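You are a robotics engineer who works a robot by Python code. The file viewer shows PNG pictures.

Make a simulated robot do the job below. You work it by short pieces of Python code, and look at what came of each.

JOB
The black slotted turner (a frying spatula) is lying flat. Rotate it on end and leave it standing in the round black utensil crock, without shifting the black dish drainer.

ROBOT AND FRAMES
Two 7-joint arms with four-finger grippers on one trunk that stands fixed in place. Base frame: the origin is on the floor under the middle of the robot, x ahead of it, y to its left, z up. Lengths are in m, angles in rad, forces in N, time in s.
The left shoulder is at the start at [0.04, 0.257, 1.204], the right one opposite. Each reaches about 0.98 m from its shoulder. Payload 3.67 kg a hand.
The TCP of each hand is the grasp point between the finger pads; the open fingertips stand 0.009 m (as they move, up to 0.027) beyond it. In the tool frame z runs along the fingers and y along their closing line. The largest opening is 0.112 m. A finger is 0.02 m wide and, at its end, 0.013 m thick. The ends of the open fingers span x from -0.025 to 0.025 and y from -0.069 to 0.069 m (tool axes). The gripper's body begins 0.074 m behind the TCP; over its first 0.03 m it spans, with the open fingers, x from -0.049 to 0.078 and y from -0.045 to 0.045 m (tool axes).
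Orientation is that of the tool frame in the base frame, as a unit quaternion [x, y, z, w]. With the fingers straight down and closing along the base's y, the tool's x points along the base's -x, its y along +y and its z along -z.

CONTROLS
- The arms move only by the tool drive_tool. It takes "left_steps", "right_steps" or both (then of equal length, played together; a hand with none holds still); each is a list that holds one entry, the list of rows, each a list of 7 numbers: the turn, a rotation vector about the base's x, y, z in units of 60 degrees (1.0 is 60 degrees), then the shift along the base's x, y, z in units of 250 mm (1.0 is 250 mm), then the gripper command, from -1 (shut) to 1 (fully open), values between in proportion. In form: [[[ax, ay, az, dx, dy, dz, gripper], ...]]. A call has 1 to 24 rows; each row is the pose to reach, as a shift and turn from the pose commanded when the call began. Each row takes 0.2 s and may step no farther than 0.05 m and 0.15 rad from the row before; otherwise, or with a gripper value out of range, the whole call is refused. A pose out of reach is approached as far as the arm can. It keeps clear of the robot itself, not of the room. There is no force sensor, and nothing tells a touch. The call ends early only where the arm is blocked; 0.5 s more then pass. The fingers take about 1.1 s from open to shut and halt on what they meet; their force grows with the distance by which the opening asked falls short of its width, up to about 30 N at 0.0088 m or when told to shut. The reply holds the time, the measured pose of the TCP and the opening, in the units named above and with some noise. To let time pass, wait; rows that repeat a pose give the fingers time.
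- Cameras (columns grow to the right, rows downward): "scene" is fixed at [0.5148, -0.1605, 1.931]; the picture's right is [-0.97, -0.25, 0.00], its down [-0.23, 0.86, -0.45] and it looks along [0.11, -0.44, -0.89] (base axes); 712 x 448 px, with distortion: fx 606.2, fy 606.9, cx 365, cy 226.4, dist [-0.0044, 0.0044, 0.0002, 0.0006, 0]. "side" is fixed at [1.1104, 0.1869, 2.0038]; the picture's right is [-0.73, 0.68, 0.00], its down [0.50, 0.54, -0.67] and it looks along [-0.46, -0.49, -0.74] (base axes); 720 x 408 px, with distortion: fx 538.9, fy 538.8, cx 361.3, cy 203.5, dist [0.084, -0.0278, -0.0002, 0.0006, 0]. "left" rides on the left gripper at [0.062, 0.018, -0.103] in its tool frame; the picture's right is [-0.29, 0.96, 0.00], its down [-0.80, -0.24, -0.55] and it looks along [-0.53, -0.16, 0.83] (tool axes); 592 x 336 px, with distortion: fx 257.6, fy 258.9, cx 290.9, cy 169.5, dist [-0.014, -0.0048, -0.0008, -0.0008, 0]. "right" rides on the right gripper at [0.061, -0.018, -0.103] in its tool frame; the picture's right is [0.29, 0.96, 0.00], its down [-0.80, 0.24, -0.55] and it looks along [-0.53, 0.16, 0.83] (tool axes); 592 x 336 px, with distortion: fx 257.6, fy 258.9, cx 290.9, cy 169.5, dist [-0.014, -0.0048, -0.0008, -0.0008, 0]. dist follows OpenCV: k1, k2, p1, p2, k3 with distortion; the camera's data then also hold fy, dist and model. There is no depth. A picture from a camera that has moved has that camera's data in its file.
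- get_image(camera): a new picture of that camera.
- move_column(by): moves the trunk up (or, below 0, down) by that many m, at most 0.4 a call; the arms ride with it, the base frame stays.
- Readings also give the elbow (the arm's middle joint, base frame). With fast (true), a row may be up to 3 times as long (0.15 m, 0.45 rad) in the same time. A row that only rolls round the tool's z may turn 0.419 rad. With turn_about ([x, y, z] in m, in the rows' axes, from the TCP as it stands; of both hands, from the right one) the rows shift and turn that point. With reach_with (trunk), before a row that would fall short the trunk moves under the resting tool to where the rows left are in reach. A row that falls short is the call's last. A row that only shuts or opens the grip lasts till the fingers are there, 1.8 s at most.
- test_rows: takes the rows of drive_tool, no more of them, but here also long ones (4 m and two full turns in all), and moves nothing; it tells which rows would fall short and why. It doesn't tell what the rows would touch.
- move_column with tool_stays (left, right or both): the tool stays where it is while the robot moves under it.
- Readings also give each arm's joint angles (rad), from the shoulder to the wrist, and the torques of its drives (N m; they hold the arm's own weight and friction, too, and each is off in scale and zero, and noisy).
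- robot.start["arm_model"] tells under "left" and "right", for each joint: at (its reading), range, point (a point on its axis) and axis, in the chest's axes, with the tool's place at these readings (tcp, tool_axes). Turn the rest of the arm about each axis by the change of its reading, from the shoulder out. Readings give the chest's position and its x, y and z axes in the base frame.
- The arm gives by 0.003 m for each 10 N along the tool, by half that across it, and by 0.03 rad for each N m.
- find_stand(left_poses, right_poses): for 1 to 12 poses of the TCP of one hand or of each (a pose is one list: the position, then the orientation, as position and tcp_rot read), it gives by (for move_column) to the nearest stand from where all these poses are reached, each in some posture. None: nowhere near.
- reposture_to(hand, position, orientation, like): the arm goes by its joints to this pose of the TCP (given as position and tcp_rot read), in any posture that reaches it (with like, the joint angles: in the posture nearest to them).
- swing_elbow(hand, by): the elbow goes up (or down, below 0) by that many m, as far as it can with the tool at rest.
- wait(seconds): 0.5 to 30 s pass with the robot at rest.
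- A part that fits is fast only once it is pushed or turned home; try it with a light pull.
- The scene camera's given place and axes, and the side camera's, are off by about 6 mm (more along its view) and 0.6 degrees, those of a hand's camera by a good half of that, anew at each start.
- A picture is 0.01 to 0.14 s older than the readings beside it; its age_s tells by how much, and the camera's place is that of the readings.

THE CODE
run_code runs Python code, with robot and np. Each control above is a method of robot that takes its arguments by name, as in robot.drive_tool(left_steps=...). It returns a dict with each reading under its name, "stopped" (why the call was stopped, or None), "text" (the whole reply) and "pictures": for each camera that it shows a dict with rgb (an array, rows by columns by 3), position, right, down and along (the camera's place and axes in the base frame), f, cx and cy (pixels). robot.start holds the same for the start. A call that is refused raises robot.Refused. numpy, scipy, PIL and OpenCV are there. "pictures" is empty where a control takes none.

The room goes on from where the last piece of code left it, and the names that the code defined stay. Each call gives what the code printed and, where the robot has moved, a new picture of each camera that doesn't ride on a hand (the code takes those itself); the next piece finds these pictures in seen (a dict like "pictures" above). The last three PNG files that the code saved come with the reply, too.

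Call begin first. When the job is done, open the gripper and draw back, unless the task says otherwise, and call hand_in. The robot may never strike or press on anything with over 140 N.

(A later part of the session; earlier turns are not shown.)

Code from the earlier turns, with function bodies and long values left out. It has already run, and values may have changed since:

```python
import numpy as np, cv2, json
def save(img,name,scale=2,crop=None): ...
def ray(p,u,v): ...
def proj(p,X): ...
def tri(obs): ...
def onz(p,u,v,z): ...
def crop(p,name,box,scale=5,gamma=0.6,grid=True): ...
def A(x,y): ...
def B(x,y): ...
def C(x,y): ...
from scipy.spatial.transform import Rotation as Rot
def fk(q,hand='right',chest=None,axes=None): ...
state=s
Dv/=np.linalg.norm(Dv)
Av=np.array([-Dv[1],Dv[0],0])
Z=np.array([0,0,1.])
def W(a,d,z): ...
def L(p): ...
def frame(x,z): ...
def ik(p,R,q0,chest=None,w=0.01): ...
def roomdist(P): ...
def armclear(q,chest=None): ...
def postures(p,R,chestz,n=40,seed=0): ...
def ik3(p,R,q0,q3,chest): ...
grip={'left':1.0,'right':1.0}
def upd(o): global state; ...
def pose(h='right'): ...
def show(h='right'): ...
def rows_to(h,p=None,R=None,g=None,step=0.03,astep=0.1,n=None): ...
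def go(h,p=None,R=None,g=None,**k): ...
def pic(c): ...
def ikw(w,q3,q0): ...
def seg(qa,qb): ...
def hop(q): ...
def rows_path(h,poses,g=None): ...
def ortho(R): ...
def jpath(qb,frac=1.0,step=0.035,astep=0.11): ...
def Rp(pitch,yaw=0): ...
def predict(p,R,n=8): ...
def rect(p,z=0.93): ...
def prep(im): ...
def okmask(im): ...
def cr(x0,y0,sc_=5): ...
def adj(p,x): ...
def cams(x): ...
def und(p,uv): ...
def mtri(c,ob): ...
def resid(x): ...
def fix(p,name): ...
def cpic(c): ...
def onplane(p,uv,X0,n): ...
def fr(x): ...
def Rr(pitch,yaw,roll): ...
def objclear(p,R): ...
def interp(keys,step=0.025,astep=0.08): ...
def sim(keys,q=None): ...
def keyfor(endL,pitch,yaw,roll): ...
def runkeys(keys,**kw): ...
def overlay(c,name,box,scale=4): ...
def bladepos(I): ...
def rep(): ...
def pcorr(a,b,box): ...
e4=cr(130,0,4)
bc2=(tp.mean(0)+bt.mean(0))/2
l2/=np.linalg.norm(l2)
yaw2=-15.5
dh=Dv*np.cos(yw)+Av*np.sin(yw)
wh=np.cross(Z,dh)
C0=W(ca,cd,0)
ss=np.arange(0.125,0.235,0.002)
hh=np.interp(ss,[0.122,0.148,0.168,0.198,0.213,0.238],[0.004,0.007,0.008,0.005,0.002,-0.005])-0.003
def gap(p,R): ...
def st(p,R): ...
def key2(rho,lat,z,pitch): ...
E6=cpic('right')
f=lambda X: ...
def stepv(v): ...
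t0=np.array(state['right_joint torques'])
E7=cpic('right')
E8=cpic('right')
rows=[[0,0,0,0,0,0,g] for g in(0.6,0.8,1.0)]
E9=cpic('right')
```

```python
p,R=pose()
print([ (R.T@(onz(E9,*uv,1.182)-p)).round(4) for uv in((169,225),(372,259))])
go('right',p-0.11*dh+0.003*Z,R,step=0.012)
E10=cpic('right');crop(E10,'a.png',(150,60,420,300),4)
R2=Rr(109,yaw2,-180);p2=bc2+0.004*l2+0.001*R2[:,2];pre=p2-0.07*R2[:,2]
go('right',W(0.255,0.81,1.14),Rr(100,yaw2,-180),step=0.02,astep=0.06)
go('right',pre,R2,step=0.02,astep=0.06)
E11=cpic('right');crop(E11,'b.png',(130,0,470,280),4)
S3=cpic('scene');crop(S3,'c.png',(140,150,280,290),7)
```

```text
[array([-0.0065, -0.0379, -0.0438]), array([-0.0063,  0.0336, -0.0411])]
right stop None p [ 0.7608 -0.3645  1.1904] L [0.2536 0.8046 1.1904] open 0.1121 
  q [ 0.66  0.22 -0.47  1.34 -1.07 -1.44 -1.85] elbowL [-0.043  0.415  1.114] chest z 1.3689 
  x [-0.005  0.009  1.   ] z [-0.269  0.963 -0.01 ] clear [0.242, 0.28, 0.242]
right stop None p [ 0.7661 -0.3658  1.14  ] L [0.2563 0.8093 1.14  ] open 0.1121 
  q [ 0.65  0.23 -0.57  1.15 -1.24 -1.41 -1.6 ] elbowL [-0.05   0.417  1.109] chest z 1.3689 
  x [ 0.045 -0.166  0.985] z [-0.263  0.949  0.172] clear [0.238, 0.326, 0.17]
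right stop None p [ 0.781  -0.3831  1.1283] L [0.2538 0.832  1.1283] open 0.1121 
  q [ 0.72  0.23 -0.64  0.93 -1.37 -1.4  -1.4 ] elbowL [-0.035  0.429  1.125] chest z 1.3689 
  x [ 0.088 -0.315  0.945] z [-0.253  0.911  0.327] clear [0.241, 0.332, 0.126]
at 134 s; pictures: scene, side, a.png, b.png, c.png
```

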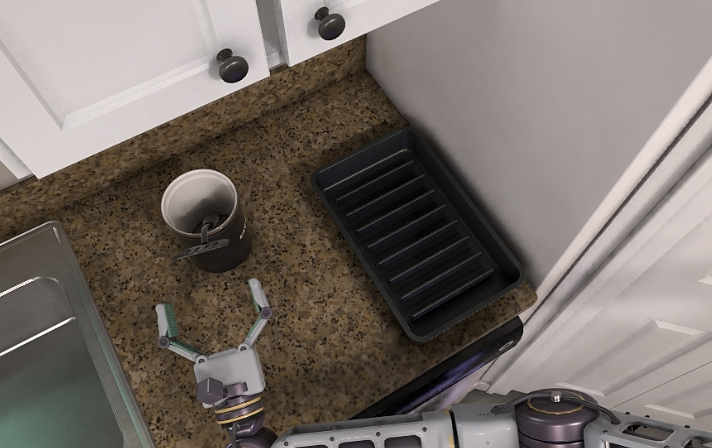

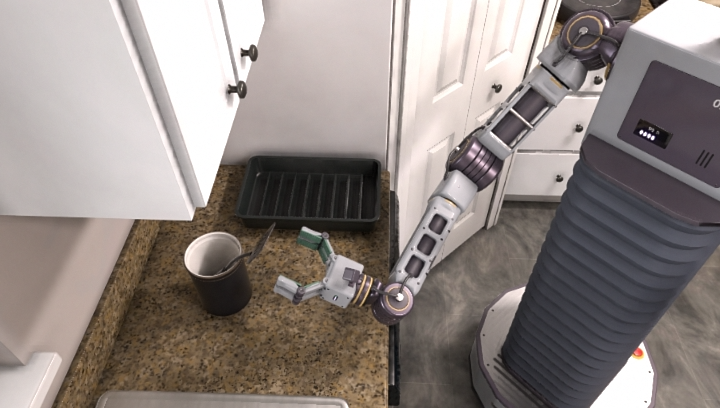

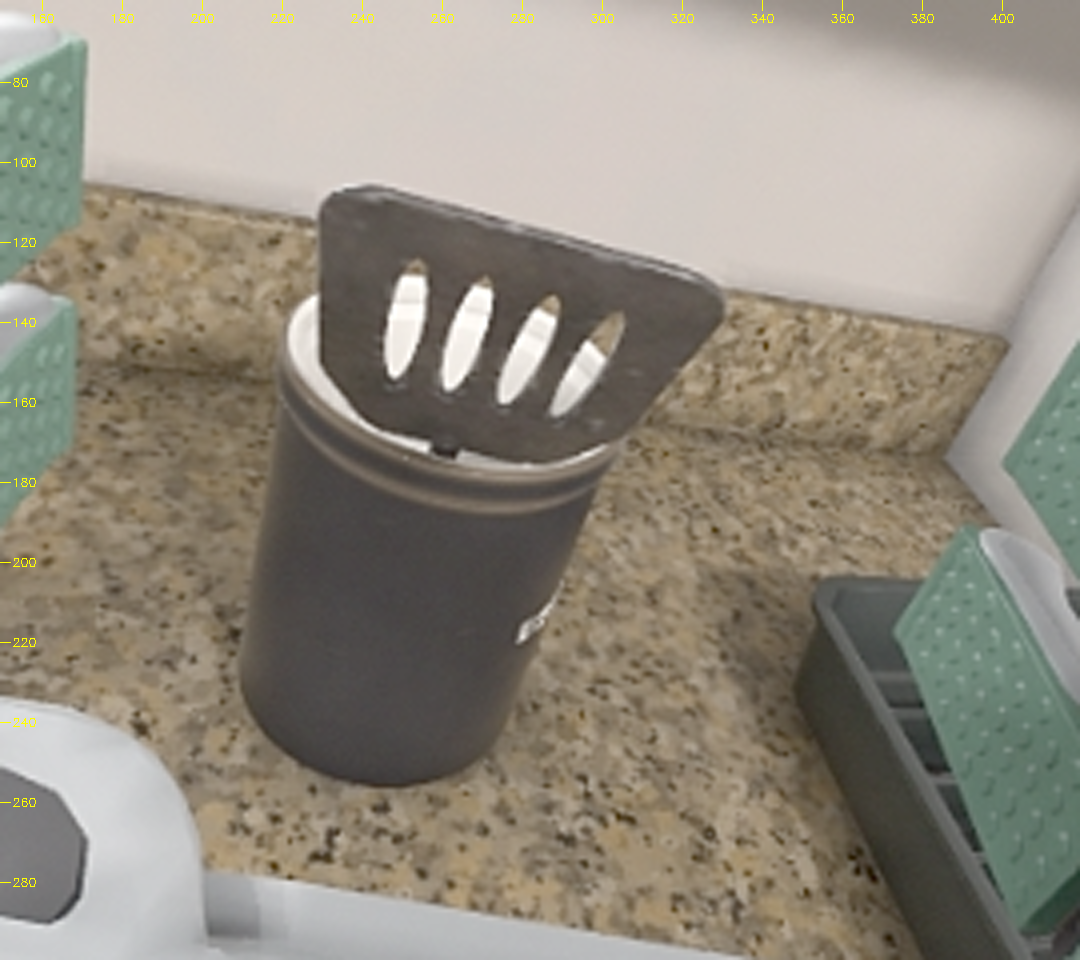

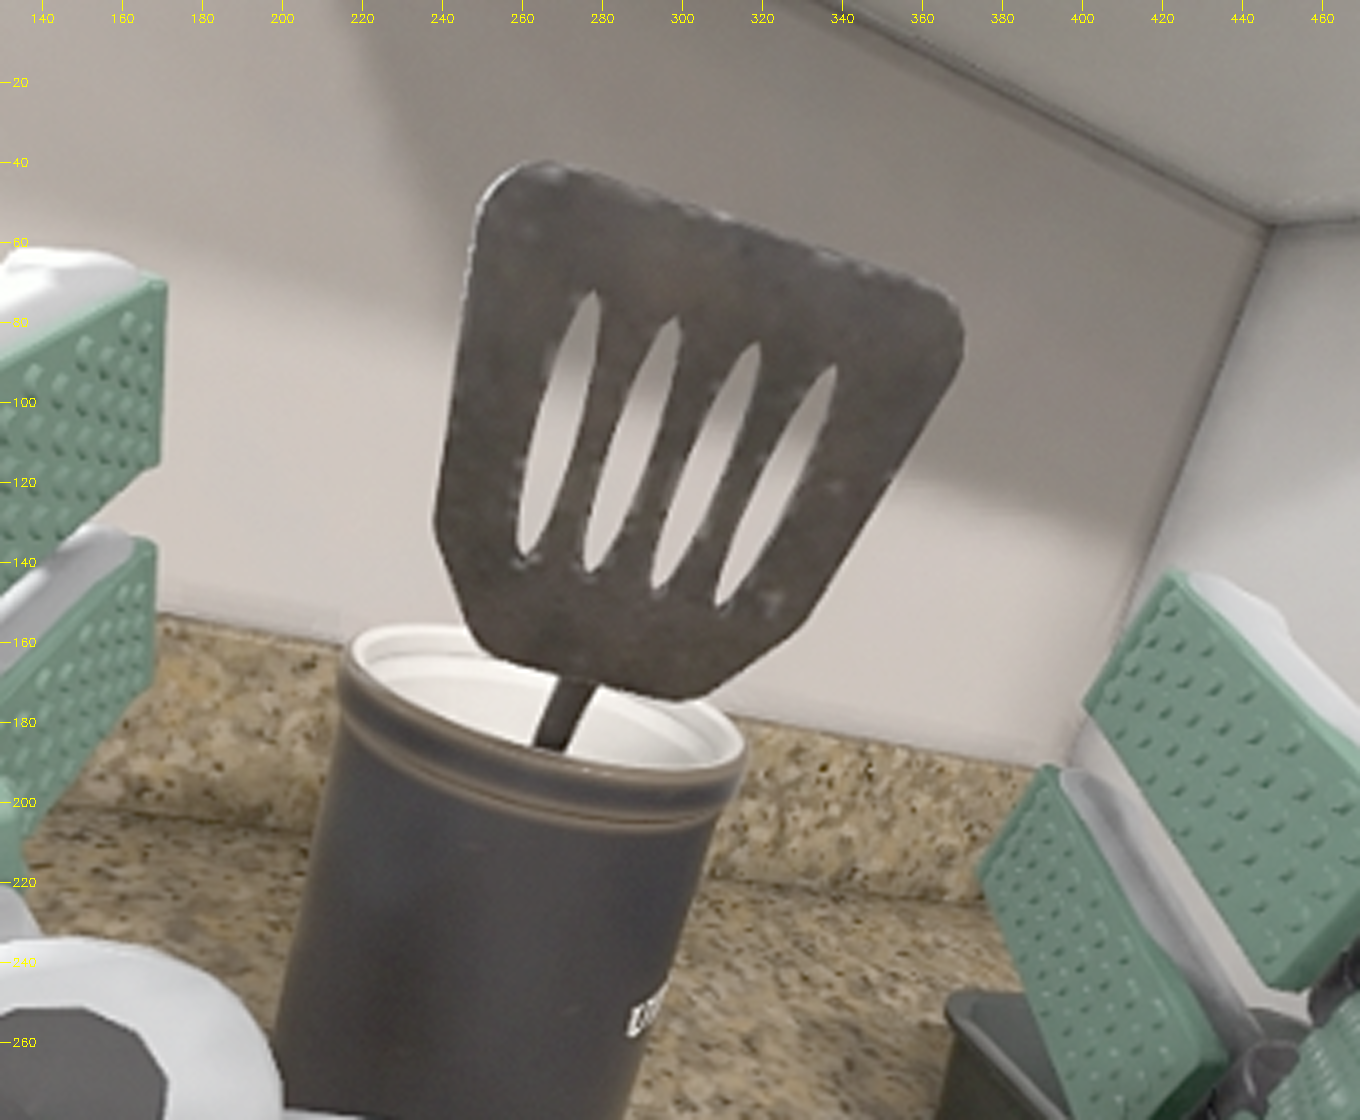

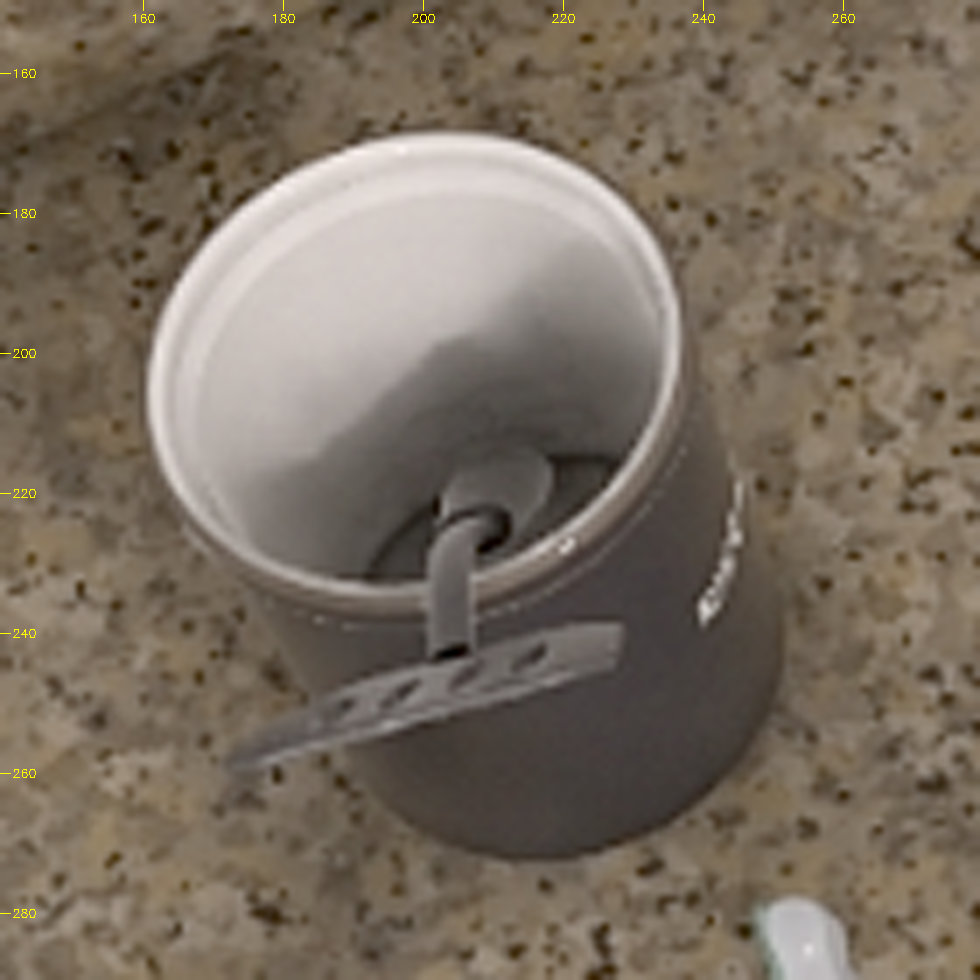

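```python
e10=cr(150,60,4)
top=[tri([(E10,*e10(*a)),(E11,*e4(*b))]) for a,b in zip([(417,260),(487,277),(555,294),(621,312)],[(594,290),(677,317),(757,342),(835,365)])]
bot=[tri([(E10,*e10(*a)),(E11,*e4(*b))]) for a,b in zip([(395,381),(449,394),(503,406),(556,418)],[(525,557),(591,574),(657,590),(721,607)])]
for X,r_ in top+bot: print(L(X).round(4),r_)
tp=np.array([x[0] for x in top]);bt=np.array([x[0] for x in bot])
bc3=(tp.mean(0)+bt.mean(0))/2;w3=(tp[0]-tp[3]+bt[0]-bt[3]);w3/=np.linalg.norm(w3);l3=tp.mean(0)-bt.mean(0);print('slot len',np.linalg.norm(l3));l3/=np.linalg.norm(l3)
print(L(bc3).round(4),L(w3).round(3),L(l3).round(3),f(bc3),l3@wh,np.degrees(np.arccos(l3[2])))
```

```text
[0.2546 0.8826 1.1697] [0.0003, 0.0003]
[0.2416 0.88   1.1696] [0.0004, 0.0004]
[0.2288 0.877  1.1696] [0.0005, 0.0005]
[0.2164 0.8733 1.1698] [0.0007, 0.0007]
[0.246  0.9122 1.1238] [0.0005, 0.0005]
[0.2336 0.9089 1.1239] [0.0005, 0.0005]
[0.2209 0.9057 1.1241] [0.0005, 0.0005]
[0.2081 0.9029 1.124 ] [0.0005, 0.0005]
slot len 0.054882152981530395
[0.2312 0.8928 1.1468] [ 0.971  0.238 -0.002] [ 0.15  -0.532  0.833] [-0.1237  0.0012  1.1468] 0.0020327736577202826 33.5634554387748
at 134 s; pictures: none, as the robot has not moved
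```

```python
yaw2=-15.0
yw=np.radians(yaw2);dh=Dv*np.cos(yw)+Av*np.sin(yw);wh=np.cross(Z,dh)
R2=Rr(109,yaw2,-180);p2=bc3+0.004*l3+0.001*R2[:,2]-0.0005*wh
go('right',p2-0.04*R2[:,2],R2,step=0.012)
go('right',p2,R2,step=0.01)
go('right',p2,R2,n=1)
Ea=cpic('right')
rows=[[0,0,0,0,0,0,g] for g in(0.8,0.6,0.5,0.42,0.35,0.28,0.2,0.12,0.12)]
upd(robot.drive_tool(right_steps=[rows]));grip['right']=0.12;show()
Pg3=pose();E12=cpic('right');crop(E12,'a.png',(0,0,592,336),2,grid=False)
print('shift on closing',pcorr(Ea,E12,(236,60,380,124)))
tip3=bc3+0.0445*l3
u=np.cos(np.radians(36.3))*Z-np.sin(np.radians(36.3))*dh;nc=np.cross(wh,u);nc*=np.sign(nc@dh)
E0=tip3-0.329*u
neckW=E0+ss[:,None]*u+hh[:,None]*nc
pH,RH=Pg3
Et=RH.T@(E0-pH);Nt=(neckW-pH)@RH;Ut=RH.T@u
Ht=RH.T@(E0+0.126*u+0.004*nc-pH)
print(st(pH,RH))
ka=np.array([(E0-C0)@dh-0.003,(E0-C0)@wh,E0[2]+0.007,108.0]);kb=np.array([-0.028,0,E0[2]+0.006,109-36.3+7])
path=[key2(*ka)]+[key2(*(ka+(kb-ka)*t)) for t in np.arange(1,19)/18]
q=np.array(state['right_joint angles'])
for p,R in path[::3]:
    q,e_=ik(p,R,q);print(st(p,R),f(p+R@Ht),L(p).round(3),q.round(2),round(e_,3),armclear(q),objclear(p,R)[6].round(3))
print(robot.test_rows(right_steps=[rows_path('right',path)])['text'])
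```

```text
right stop None p [ 0.7903 -0.4075  1.1376] L [0.2424 0.8555 1.1376] open 0.1121 
  q [ 0.74  0.26 -0.62  0.92 -1.35 -1.36 -1.4 ] elbowL [-0.044  0.435  1.131] chest z 1.3689 
  x [ 0.088 -0.312  0.946] z [-0.247  0.913  0.324] clear [0.228, 0.312, 0.135]
right stop None p [ 0.8077 -0.4418  1.1499] L [0.2292 0.8916 1.1499] open 0.1121 
  q [ 0.79  0.28 -0.61  0.84 -1.34 -1.3  -1.35] elbowL [-0.039  0.452  1.149] chest z 1.3689 
  x [ 0.079 -0.318  0.945] z [-0.242  0.913  0.327] clear [0.221, 0.285, 0.147]
right stop None p [ 0.809  -0.4407  1.1501] L [0.2309 0.8918 1.1501] open 0.1121 
  q [ 0.8   0.27 -0.61  0.83 -1.34 -1.3  -1.35] elbowL [-0.035  0.452  1.151] chest z 1.3689 
  x [ 0.085 -0.317  0.945] z [-0.246  0.912  0.328] clear [0.224, 0.284, 0.148]
right stop None p [ 0.8085 -0.4405  1.1506] L [0.2307 0.8913 1.1506] open 0.0758 
  q [ 0.8   0.28 -0.62  0.83 -1.34 -1.3  -1.36] elbowL [-0.038  0.452  1.148] chest z 1.3689 
  x [ 0.089 -0.317  0.944] z [-0.244  0.912  0.329] clear [0.223, 0.284, 0.147]
shift on closing [1.6  1.93]
('end rho 0.0465 lat 0.0026 z 0.9188 lean 36.3', array([ 0.0013, -0.0055, -0.0068, -0.0071]))
('end rho 0.0435 lat 0.0026 z 0.9258 lean 35.1', array([0.0078, 0.0027, 0.0016, 0.0013])) [-0.0257  0.0022  1.0312] [0.229 0.893 1.161] [ 0.81  0.28 -0.6   0.82 -1.32 -1.28 -1.38] 0.0 [0.224, 0.275, 0.158] 0.191
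('end rho 0.0316 lat 0.0022 z 0.9256 lean 30.4', array([0.0108, 0.008 , 0.0076, 0.0075])) [-0.0287  0.0017  1.0363] [0.227 0.901 1.174] [ 0.81  0.29 -0.55  0.9  -1.24 -1.25 -1.48] 0.0 [0.218, 0.254, 0.188] 0.178
('end rho 0.0196 lat 0.0018 z 0.9254 lean 25.7', array([0.0125, 0.0108, 0.0107, 0.0111])) [-0.0313  0.0013  1.0407] [0.224 0.909 1.185] [ 0.81  0.29 -0.5   0.95 -1.16 -1.22 -1.58] 0.0 [0.216, 0.234, 0.217] 0.155
('end rho 0.0077 lat 0.0013 z 0.9253 lean 20.9', array([0.013 , 0.0126, 0.0128, 0.0133])) [-3.3600e-02  9.0000e-04  1.0444e+00] [0.221 0.919 1.194] [ 0.83  0.29 -0.46  0.98 -1.07 -1.21 -1.67] 0.0 [0.215, 0.216, 0.236] 0.134
('end rho -0.0042 lat 0.0009 z 0.9251 lean 16.2', array([0.013 , 0.0137, 0.0141, 0.0147])) [-3.5500e-02  4.0000e-04  1.0472e+00] [0.218 0.929 1.202] [ 0.85  0.28 -0.41  0.99 -0.99 -1.19 -1.76] 0.0 [0.216, 0.198, 0.25] 0.114
('end rho -0.0161 lat 0.0004 z 0.9249 lean 11.5', array([0.0125, 0.0143, 0.0149, 0.0157])) [-0.0373 -0.      1.0492] [0.215 0.939 1.207] [ 0.88  0.28 -0.37  0.98 -0.91 -1.19 -1.83] 0.0 [0.217, 0.182, 0.262] 0.097
('end rho -0.0280 lat 0.0000 z 0.9248 lean 6.8', array([0.0118, 0.0145, 0.0154, 0.0163])) [-3.8900e-02 -4.0000e-04  1.0503e+00] [0.211 0.95  1.211] [ 0.91  0.27 -0.33  0.96 -0.83 -1.18 -1.91] 0.0 [0.22, 0.167, 0.274] 0.083
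every row is in reach
at 140 s; pictures: scene, side, a.png
```

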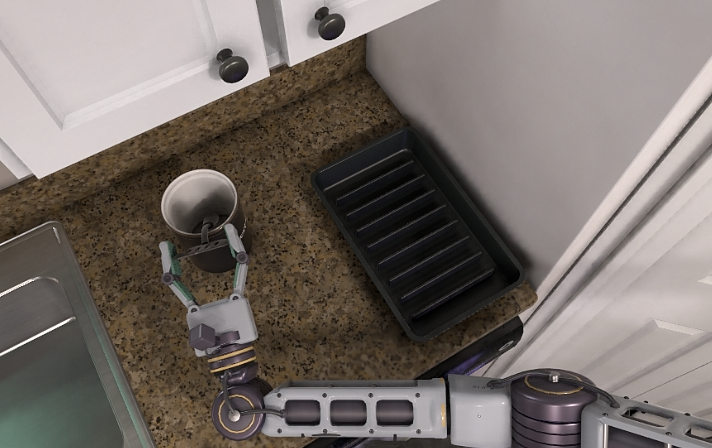

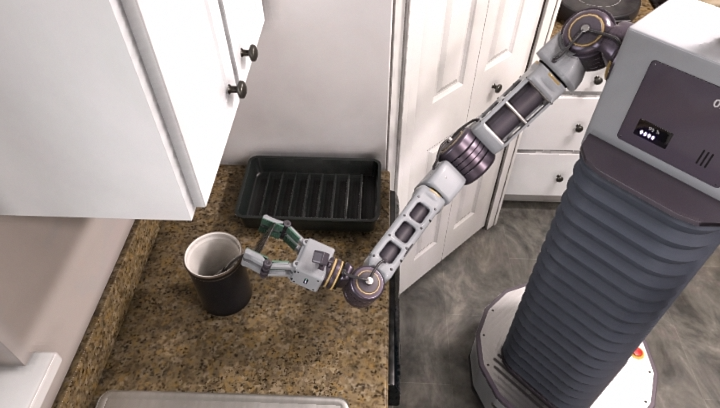

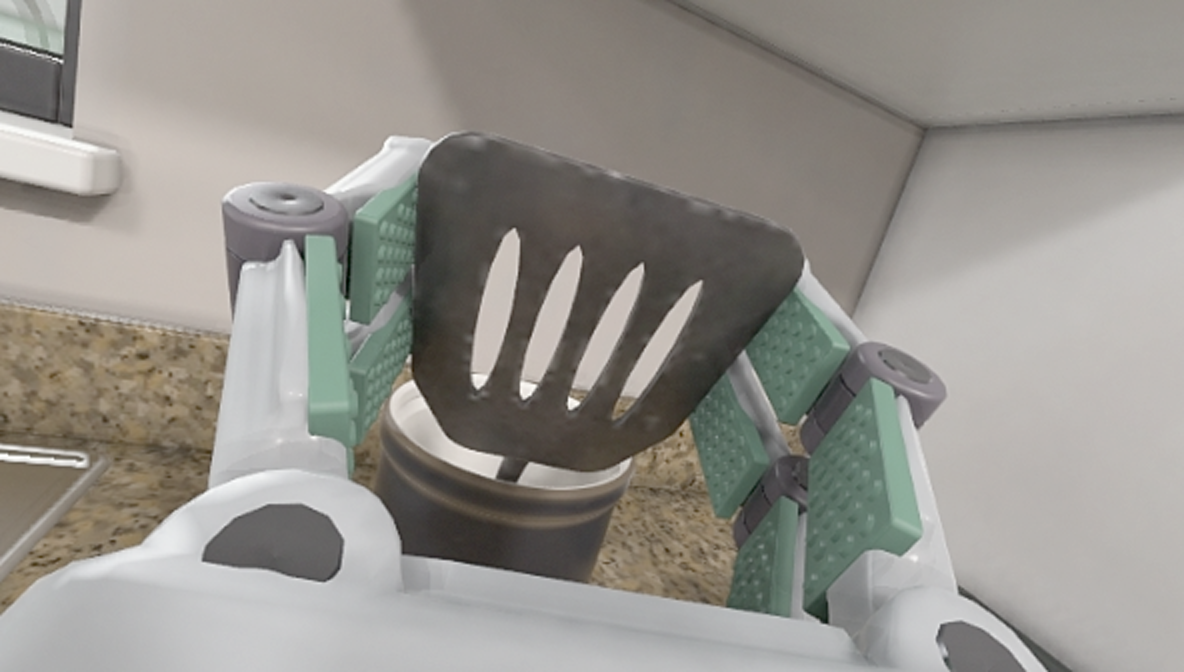

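```python
upd(robot.drive_tool(right_steps=[rows_path('right',[path[0]]+path)]));show()
print(st(*pose()),state['right_joint torques'])
E13=cpic('right');crop(E13,'a.png',(170,170,330,300),7)
print('blade shift',pcorr(E12,E13,(236,60,380,124)))
D3=cpic('side');crop(D3,'b.png',(190,190,270,290),10)
S4=cpic('scene');crop(S4,'c.png',(140,150,280,290),7)
p,R=pose();M=p+R@Ht;M2=p+R@Et
print([((proj(E13,X)[0]-[170,170]+.5)*7).round() for X in(M,M2)],[((proj(D3,X)[0]-[190,190]+.5)*10).round() for X in(M,M2)],[((proj(S4,X)[0]-[140,150]+.5)*7).round() for X in(M,M2)])
```

```text
right stop None p [ 0.8379 -0.4943  1.2108] L [0.2115 0.9496 1.2108] open 0.0758 
  q [ 0.89  0.27 -0.31  1.01 -0.83 -1.2  -1.93] elbowL [-0.028  0.472  1.179] chest z 1.3689 
  x [-0.05   0.178  0.983] z [-0.253  0.95  -0.185] clear [0.217, 0.165, 0.271]
('end rho -0.0305 lat 0.0008 z 0.9244 lean 6.5', array([0.0101, 0.0129, 0.0138, 0.0147])) [39.61, 5.93, 3.91, 16.68, -1.47, 0.72, 0.31]
blade shift [-0.07  0.06]
[array([501., 673.]), array([409., 908.])] [array([427., 747.]), array([ 481., 1056.])] [array([474., 560.]), array([573., 743.])]
at 145 s; pictures: scene, side, a.png, b.png, c.png
```

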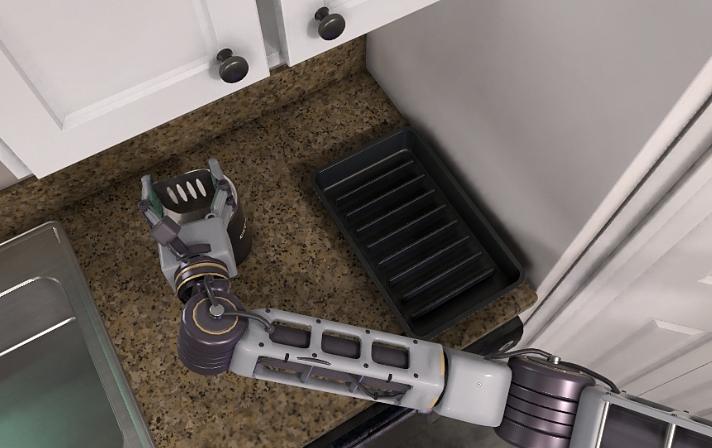

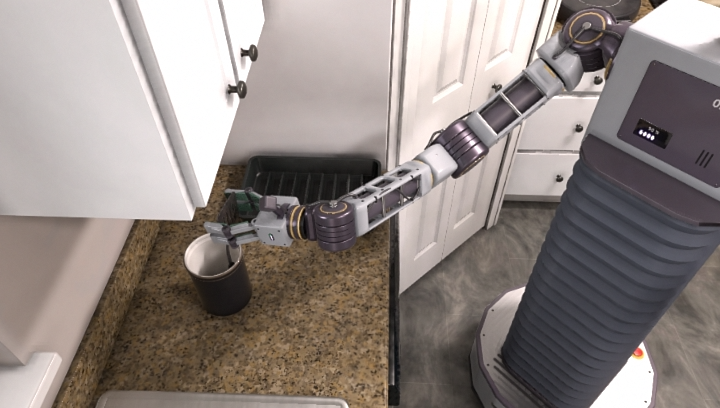

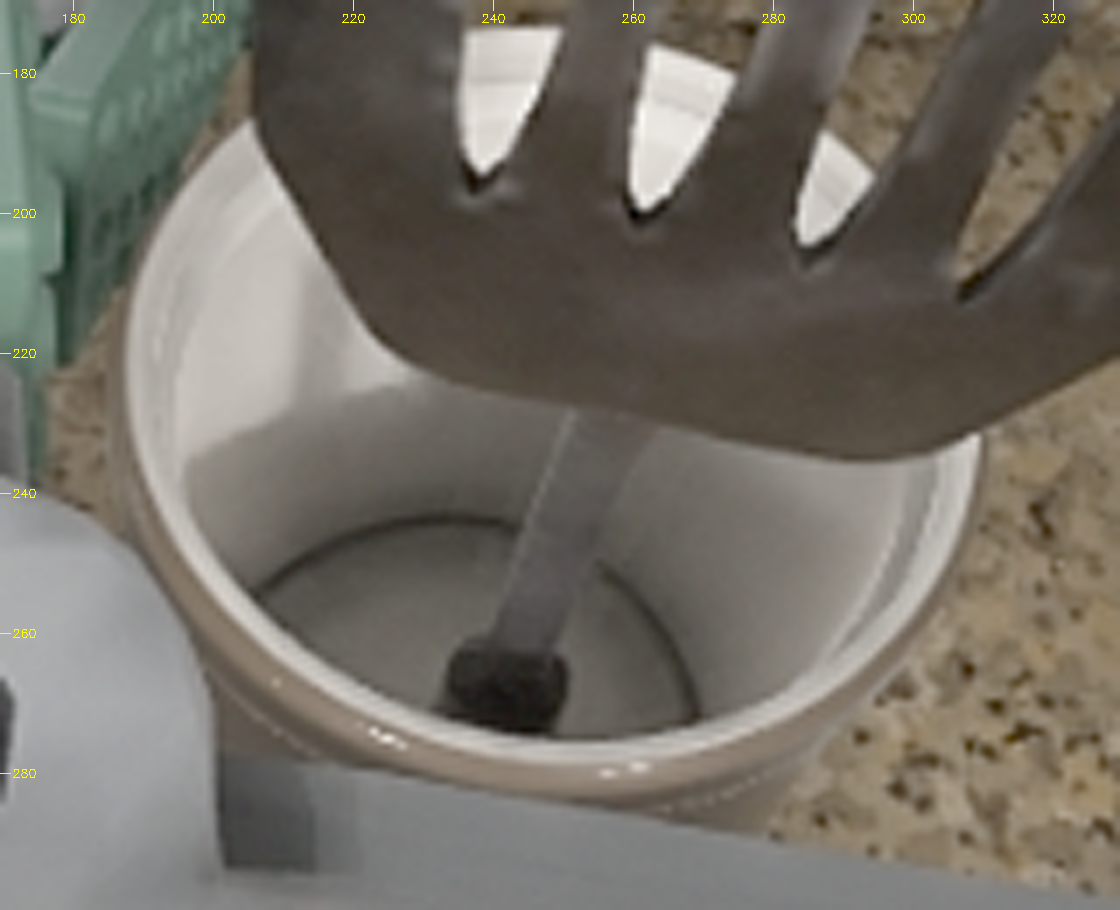

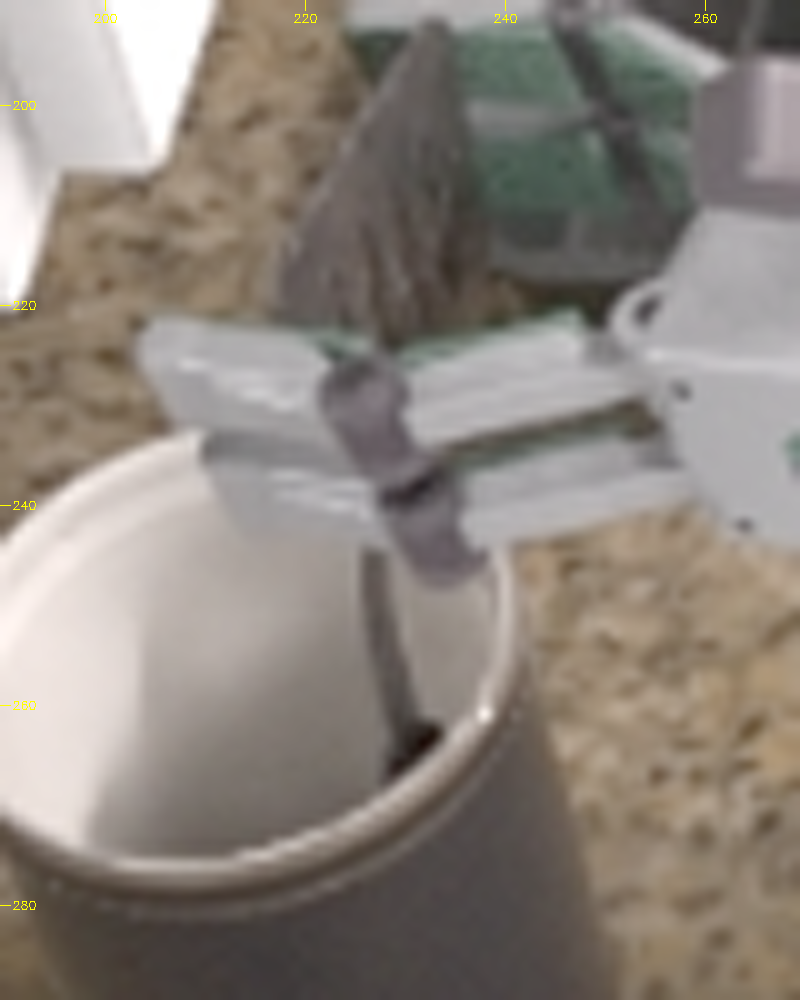

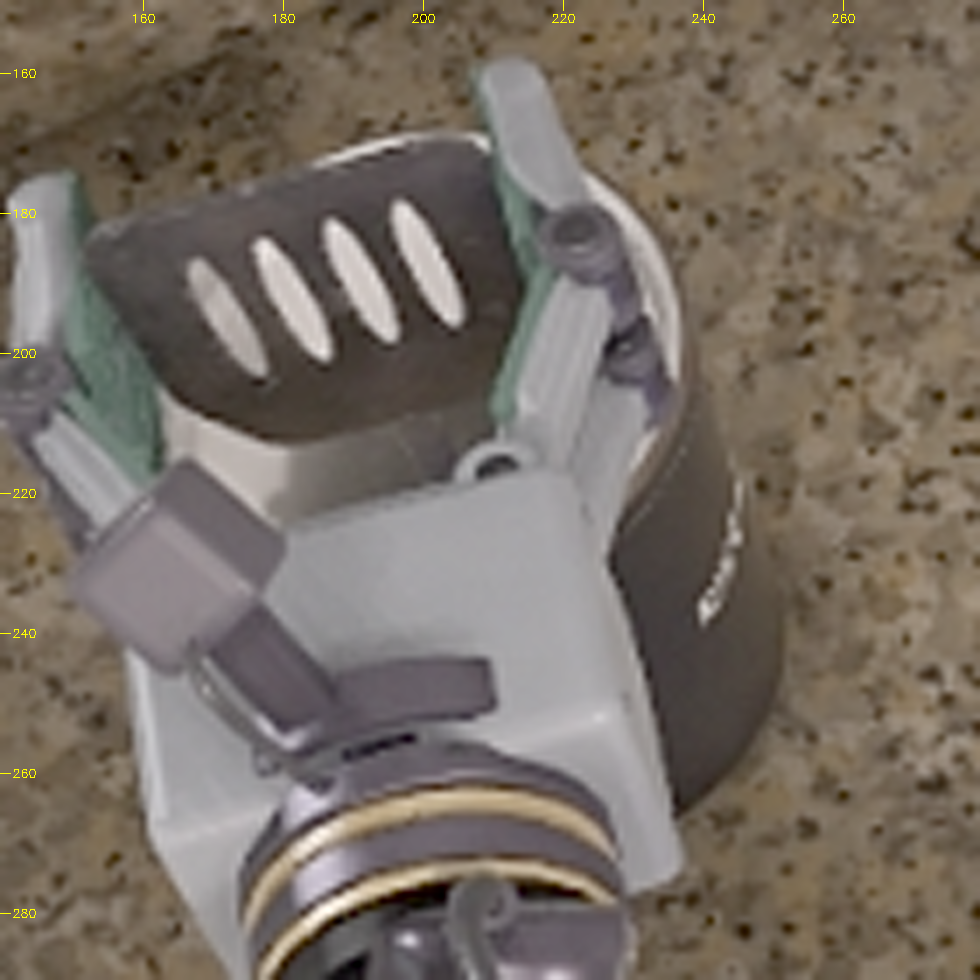

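```python
E6=E13
X,r_=tri([(E13,*cr(170,170,7)(508,672)),(D3,*cr(190,190,10)(415,745))]);print('handle top',f(X),r_)
stepv(-0.0055*dh-0.002*Z+0.0003*wh)
t4=[state['right_joint torques'][3]]
for i in range(7):
    b,n=stepv(-0.0012*Z)
    t=state['right_joint torques']
    if t[3]<np.mean(t4)-1.1 or t[4]>-1.1 or np.abs(n).max()>0.25: break
    t4.append(t[3])
E14=cpic('right');crop(E14,'a.png',(170,170,330,300),7)
D4=cpic('side');crop(D4,'b.png',(190,190,270,290),10)
```

```text
handle top [-3.8100e-02 -9.0000e-04  1.0478e+00] [0.0011, 0.0011]
end rho -0.0352 lat 0.0005 z 0.9224 lean 6.5 tq [16.03, -1.55, 0.61, 0.35] blade [ 0.36 -1.06] [-0.04 -0.04]
end rho -0.0348 lat 0.0007 z 0.9219 lean 6.6 tq [17.3, -1.47, 0.7, 0.21] blade [ 0.34 -1.03] [ 0.02 -0.08]
end rho -0.0353 lat 0.0001 z 0.9204 lean 6.6 tq [15.44, -1.43, 0.69, 0.2] blade [ 0.41 -0.86] [-0.02 -0.06]
at 146 s; pictures: scene, side, a.png, b.png
```

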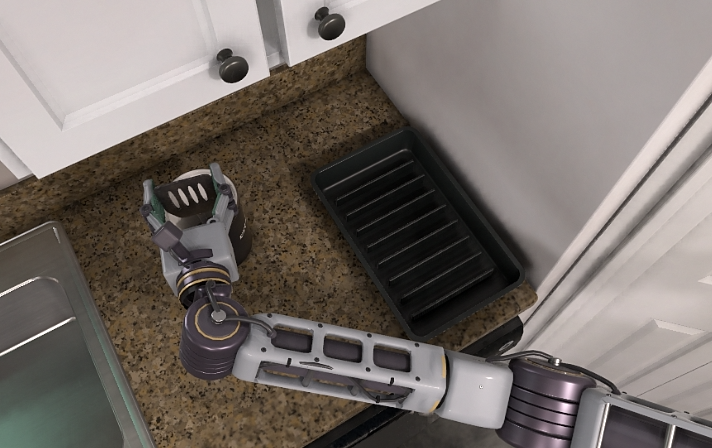

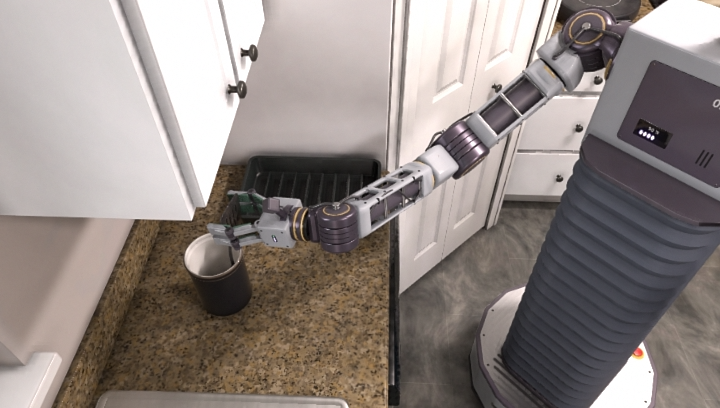

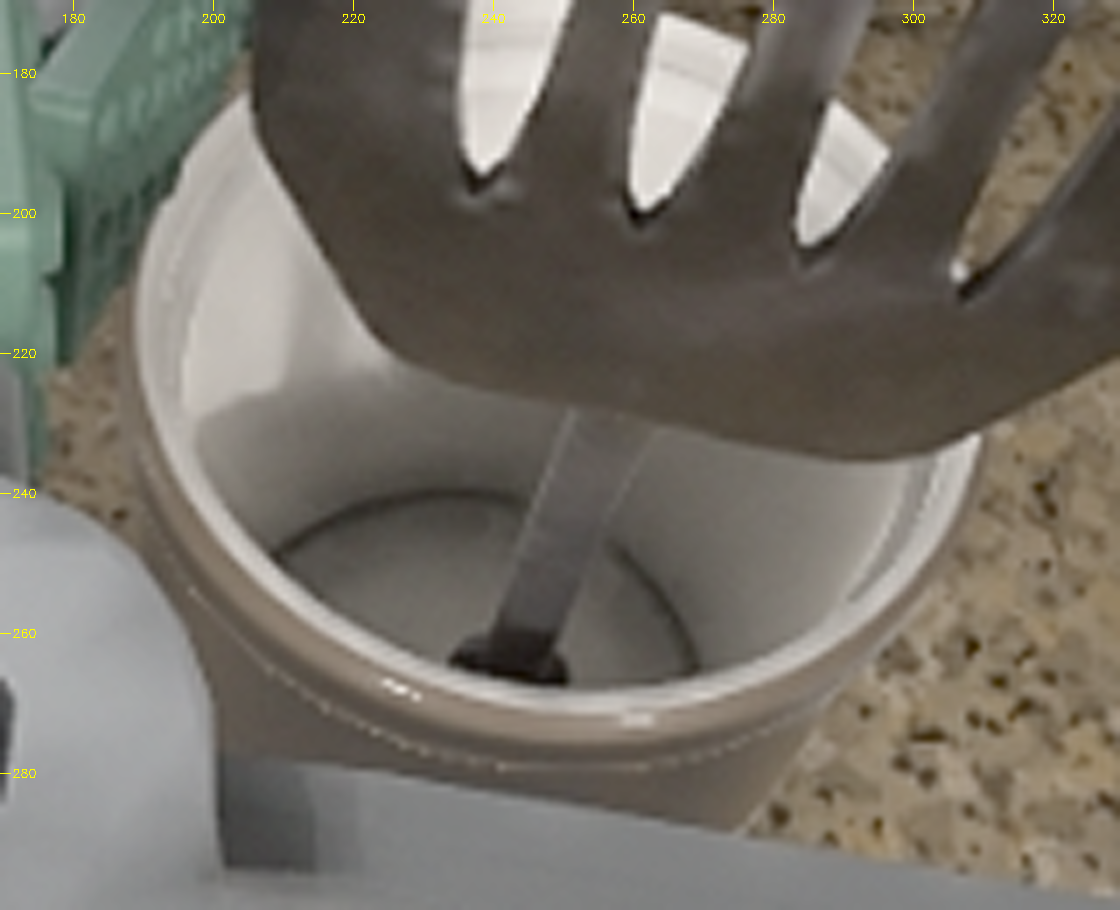

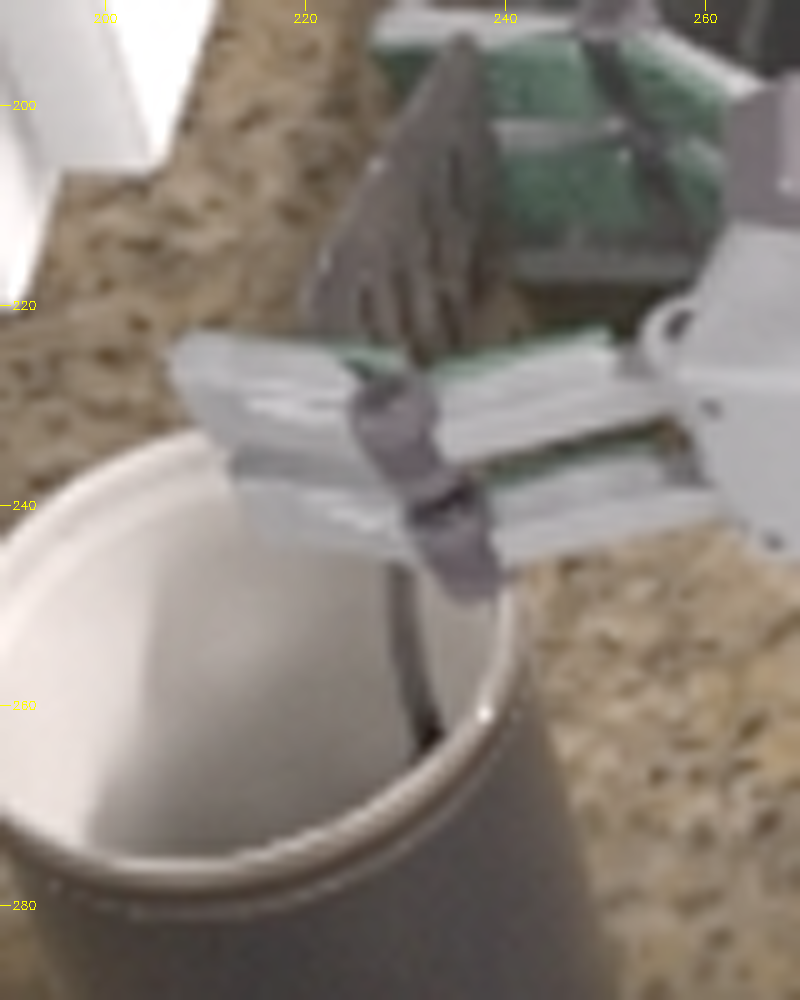

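```python
def avgt(n=4):
    ts=[];ps=[]
    for i in range(n):
        upd(robot.wait(seconds=0.5));ts.append(state['right_joint torques']);p,R=pose();ps.append(f(p+R@Et))
    print('avg',np.mean(ts,0).round(2),np.mean(ps,0).round(4));return np.mean(ts,0)
b0=avgt()
for i in range(4):
    stepv(-0.001*Z);t=avgt(3)
    if t[4]>b0[4]+0.22 and t[3]<b0[3]-0.7: break
```

```text
avg [40.21  5.6   3.76 16.5  -1.41  0.71  0.29] [-3.590e-02  2.000e-04  9.205e-01]
end rho -0.0353 lat -0.0010 z 0.9200 lean 6.6 tq [16.08, -1.4, 0.71, 0.32] blade [0.13 0.05] [-0.04 -0.  ]
avg [39.74  5.31  4.08 16.02 -1.33  0.58  0.3 ] [-3.52e-02 -9.00e-04  9.20e-01]
end rho -0.0354 lat -0.0009 z 0.9199 lean 6.6 tq [15.76, -1.34, 0.68, 0.36] blade [0.15 0.16] [-0.07 -0.07]
avg [37.76  5.24  3.76 14.51 -1.    0.59  0.29] [-3.5e-02 -9.0e-04  9.2e-01]
at 152 s; pictures: scene, side
```

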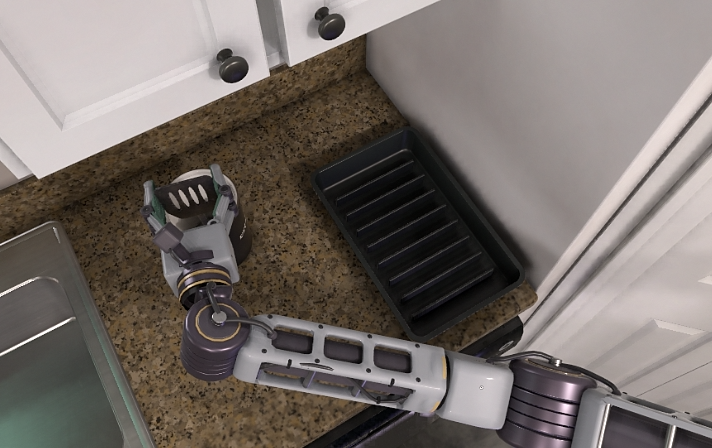

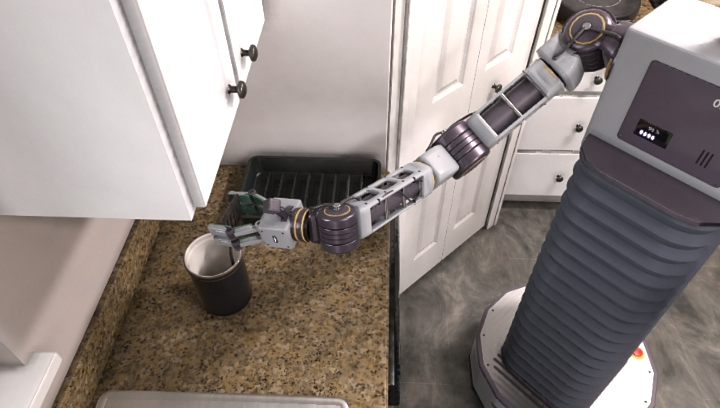

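```python
p,R=pose();Ew=p+R@Et
rv=np.cross(Z,-dh)*np.radians(1.2);dR=Rot.from_rotvec(rv).as_matrix();dp=(dR-np.eye(3))@(p-Ew)+0.0005*Z
print(dp.round(4),dp@dh)
rows=[[*(rv*t/(np.pi/3)).tolist(),*(dp*t/0.25).tolist(),grip['right']] for t in(1/3,2/3,1)]
upd(robot.drive_tool(right_steps=[rows]));avgt(3);print(st(*pose()))
E15=cpic('right');print(pcorr(E14,E15,(236,60,380,124)))
rows=[[0,0,0,0,0,0,g] for g in(0.2,0.27,0.33,0.39)]
upd(robot.drive_tool(right_steps=[rows]));grip['right']=0.39
upd(robot.wait(seconds=1.5));show()
E16=cpic('right');print(pcorr(E15,E16,(236,60,380,124)));crop(E16,'a.png',(0,0,592,336),2,grid=False)
crop(cpic('side'),'b.png',(190,190,270,290),10)
```

```text
[-0.0032  0.0051 -0.0003] -0.005987288141365726
avg [37.75  4.36  3.93 15.01 -0.72  0.66  0.42] [-3.540e-02 -2.000e-04  9.197e-01]
('end rho -0.0355 lat -0.0001 z 0.9197 lean 7.7', array([0.002 , 0.0043, 0.005 , 0.0059]))
[-0.03  0.05]
right stop None p [ 0.8323 -0.4849  1.2049] L [0.2145 0.9391 1.2049] open 0.0776 
  q [ 0.86  0.27 -0.33  1.04 -0.85 -1.22 -1.91] elbowL [-0.029  0.468  1.171] chest z 1.3689 
  x [-0.042  0.156  0.987] z [-0.255  0.953 -0.162] clear [0.218, 0.177, 0.264]
[-0.87 13.4 ]
at 158 s; pictures: scene, side, a.png, b.png
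```

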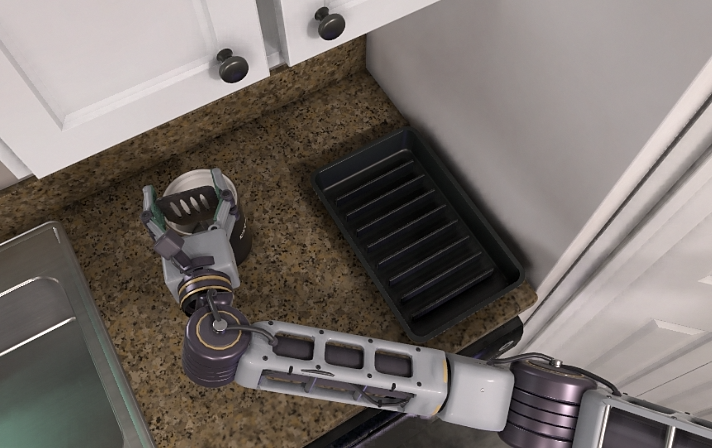

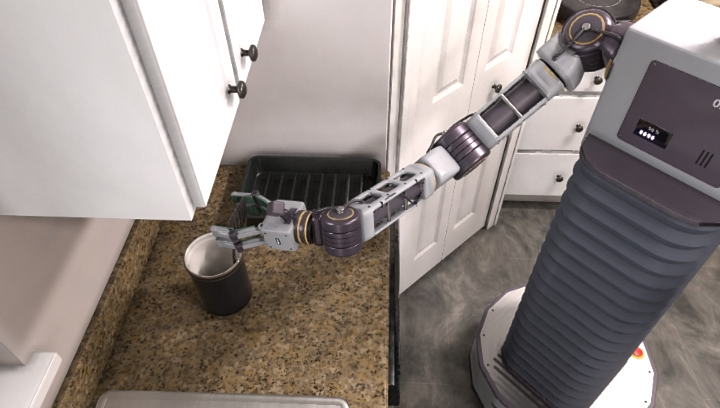

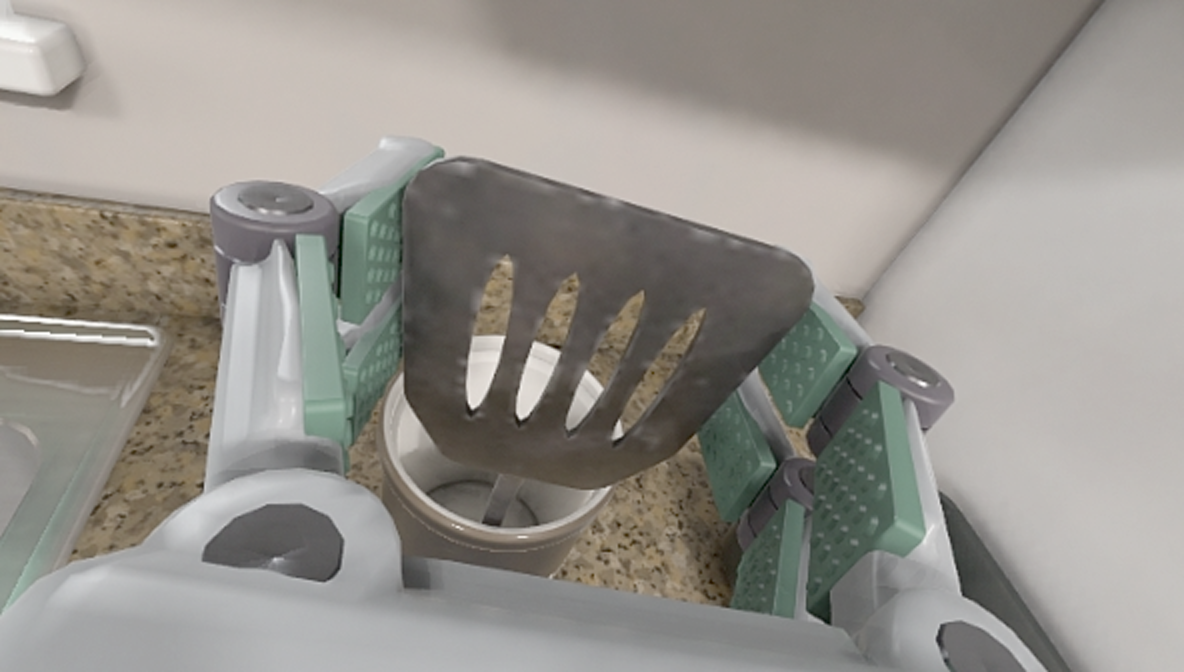

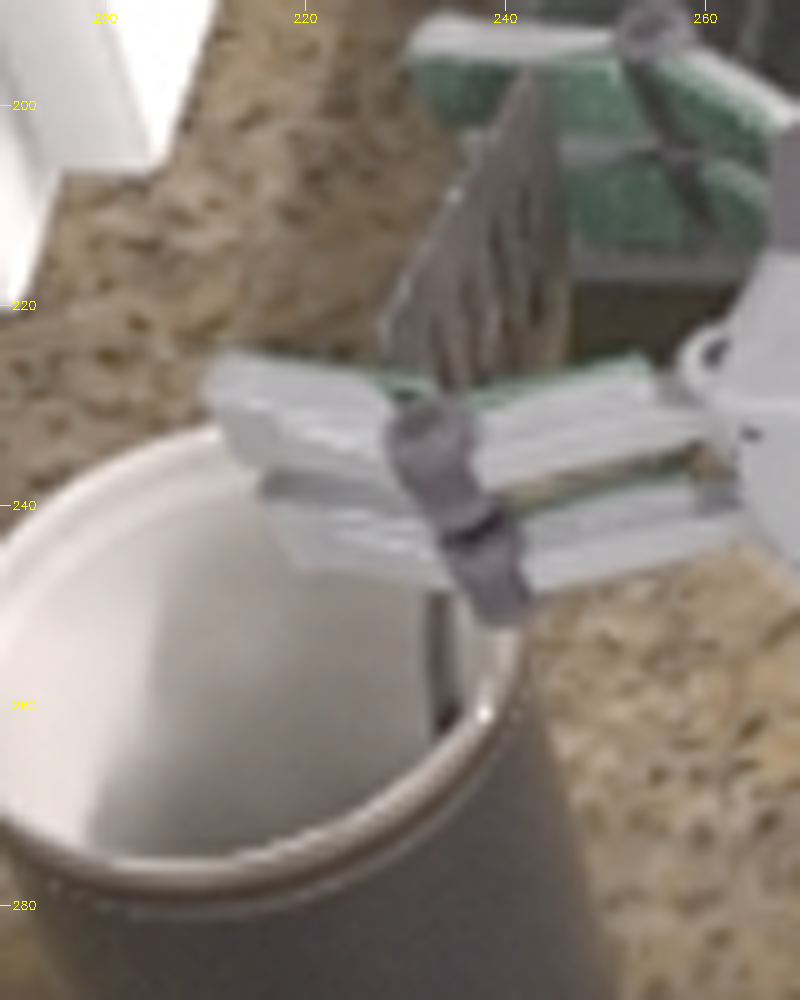

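```python
upd(robot.wait(seconds=2));Eb=cpic('right');print(pcorr(E16,Eb,(236,70,380,134)))
rows=[[0,0,0,0,0,0,g] for g in(0.46,0.55,0.7,0.85,1.0)]
upd(robot.drive_tool(right_steps=[rows]));grip['right']=1.0
for i in range(3):
    upd(robot.wait(seconds=2));E17=cpic('right');print(pcorr(E16,E17,(236,70,380,134)))
crop(E17,'a.png',(0,0,592,336),2,grid=False)
crop(cpic('side'),'b.png',(180,170,290,300),8)
```

```text
[-0.03  0.  ]
[ 0.31 -0.95]
[ 0.4  -1.02]
[ 0.42 -1.09]
at 169 s; pictures: scene, side, a.png, b.png
```

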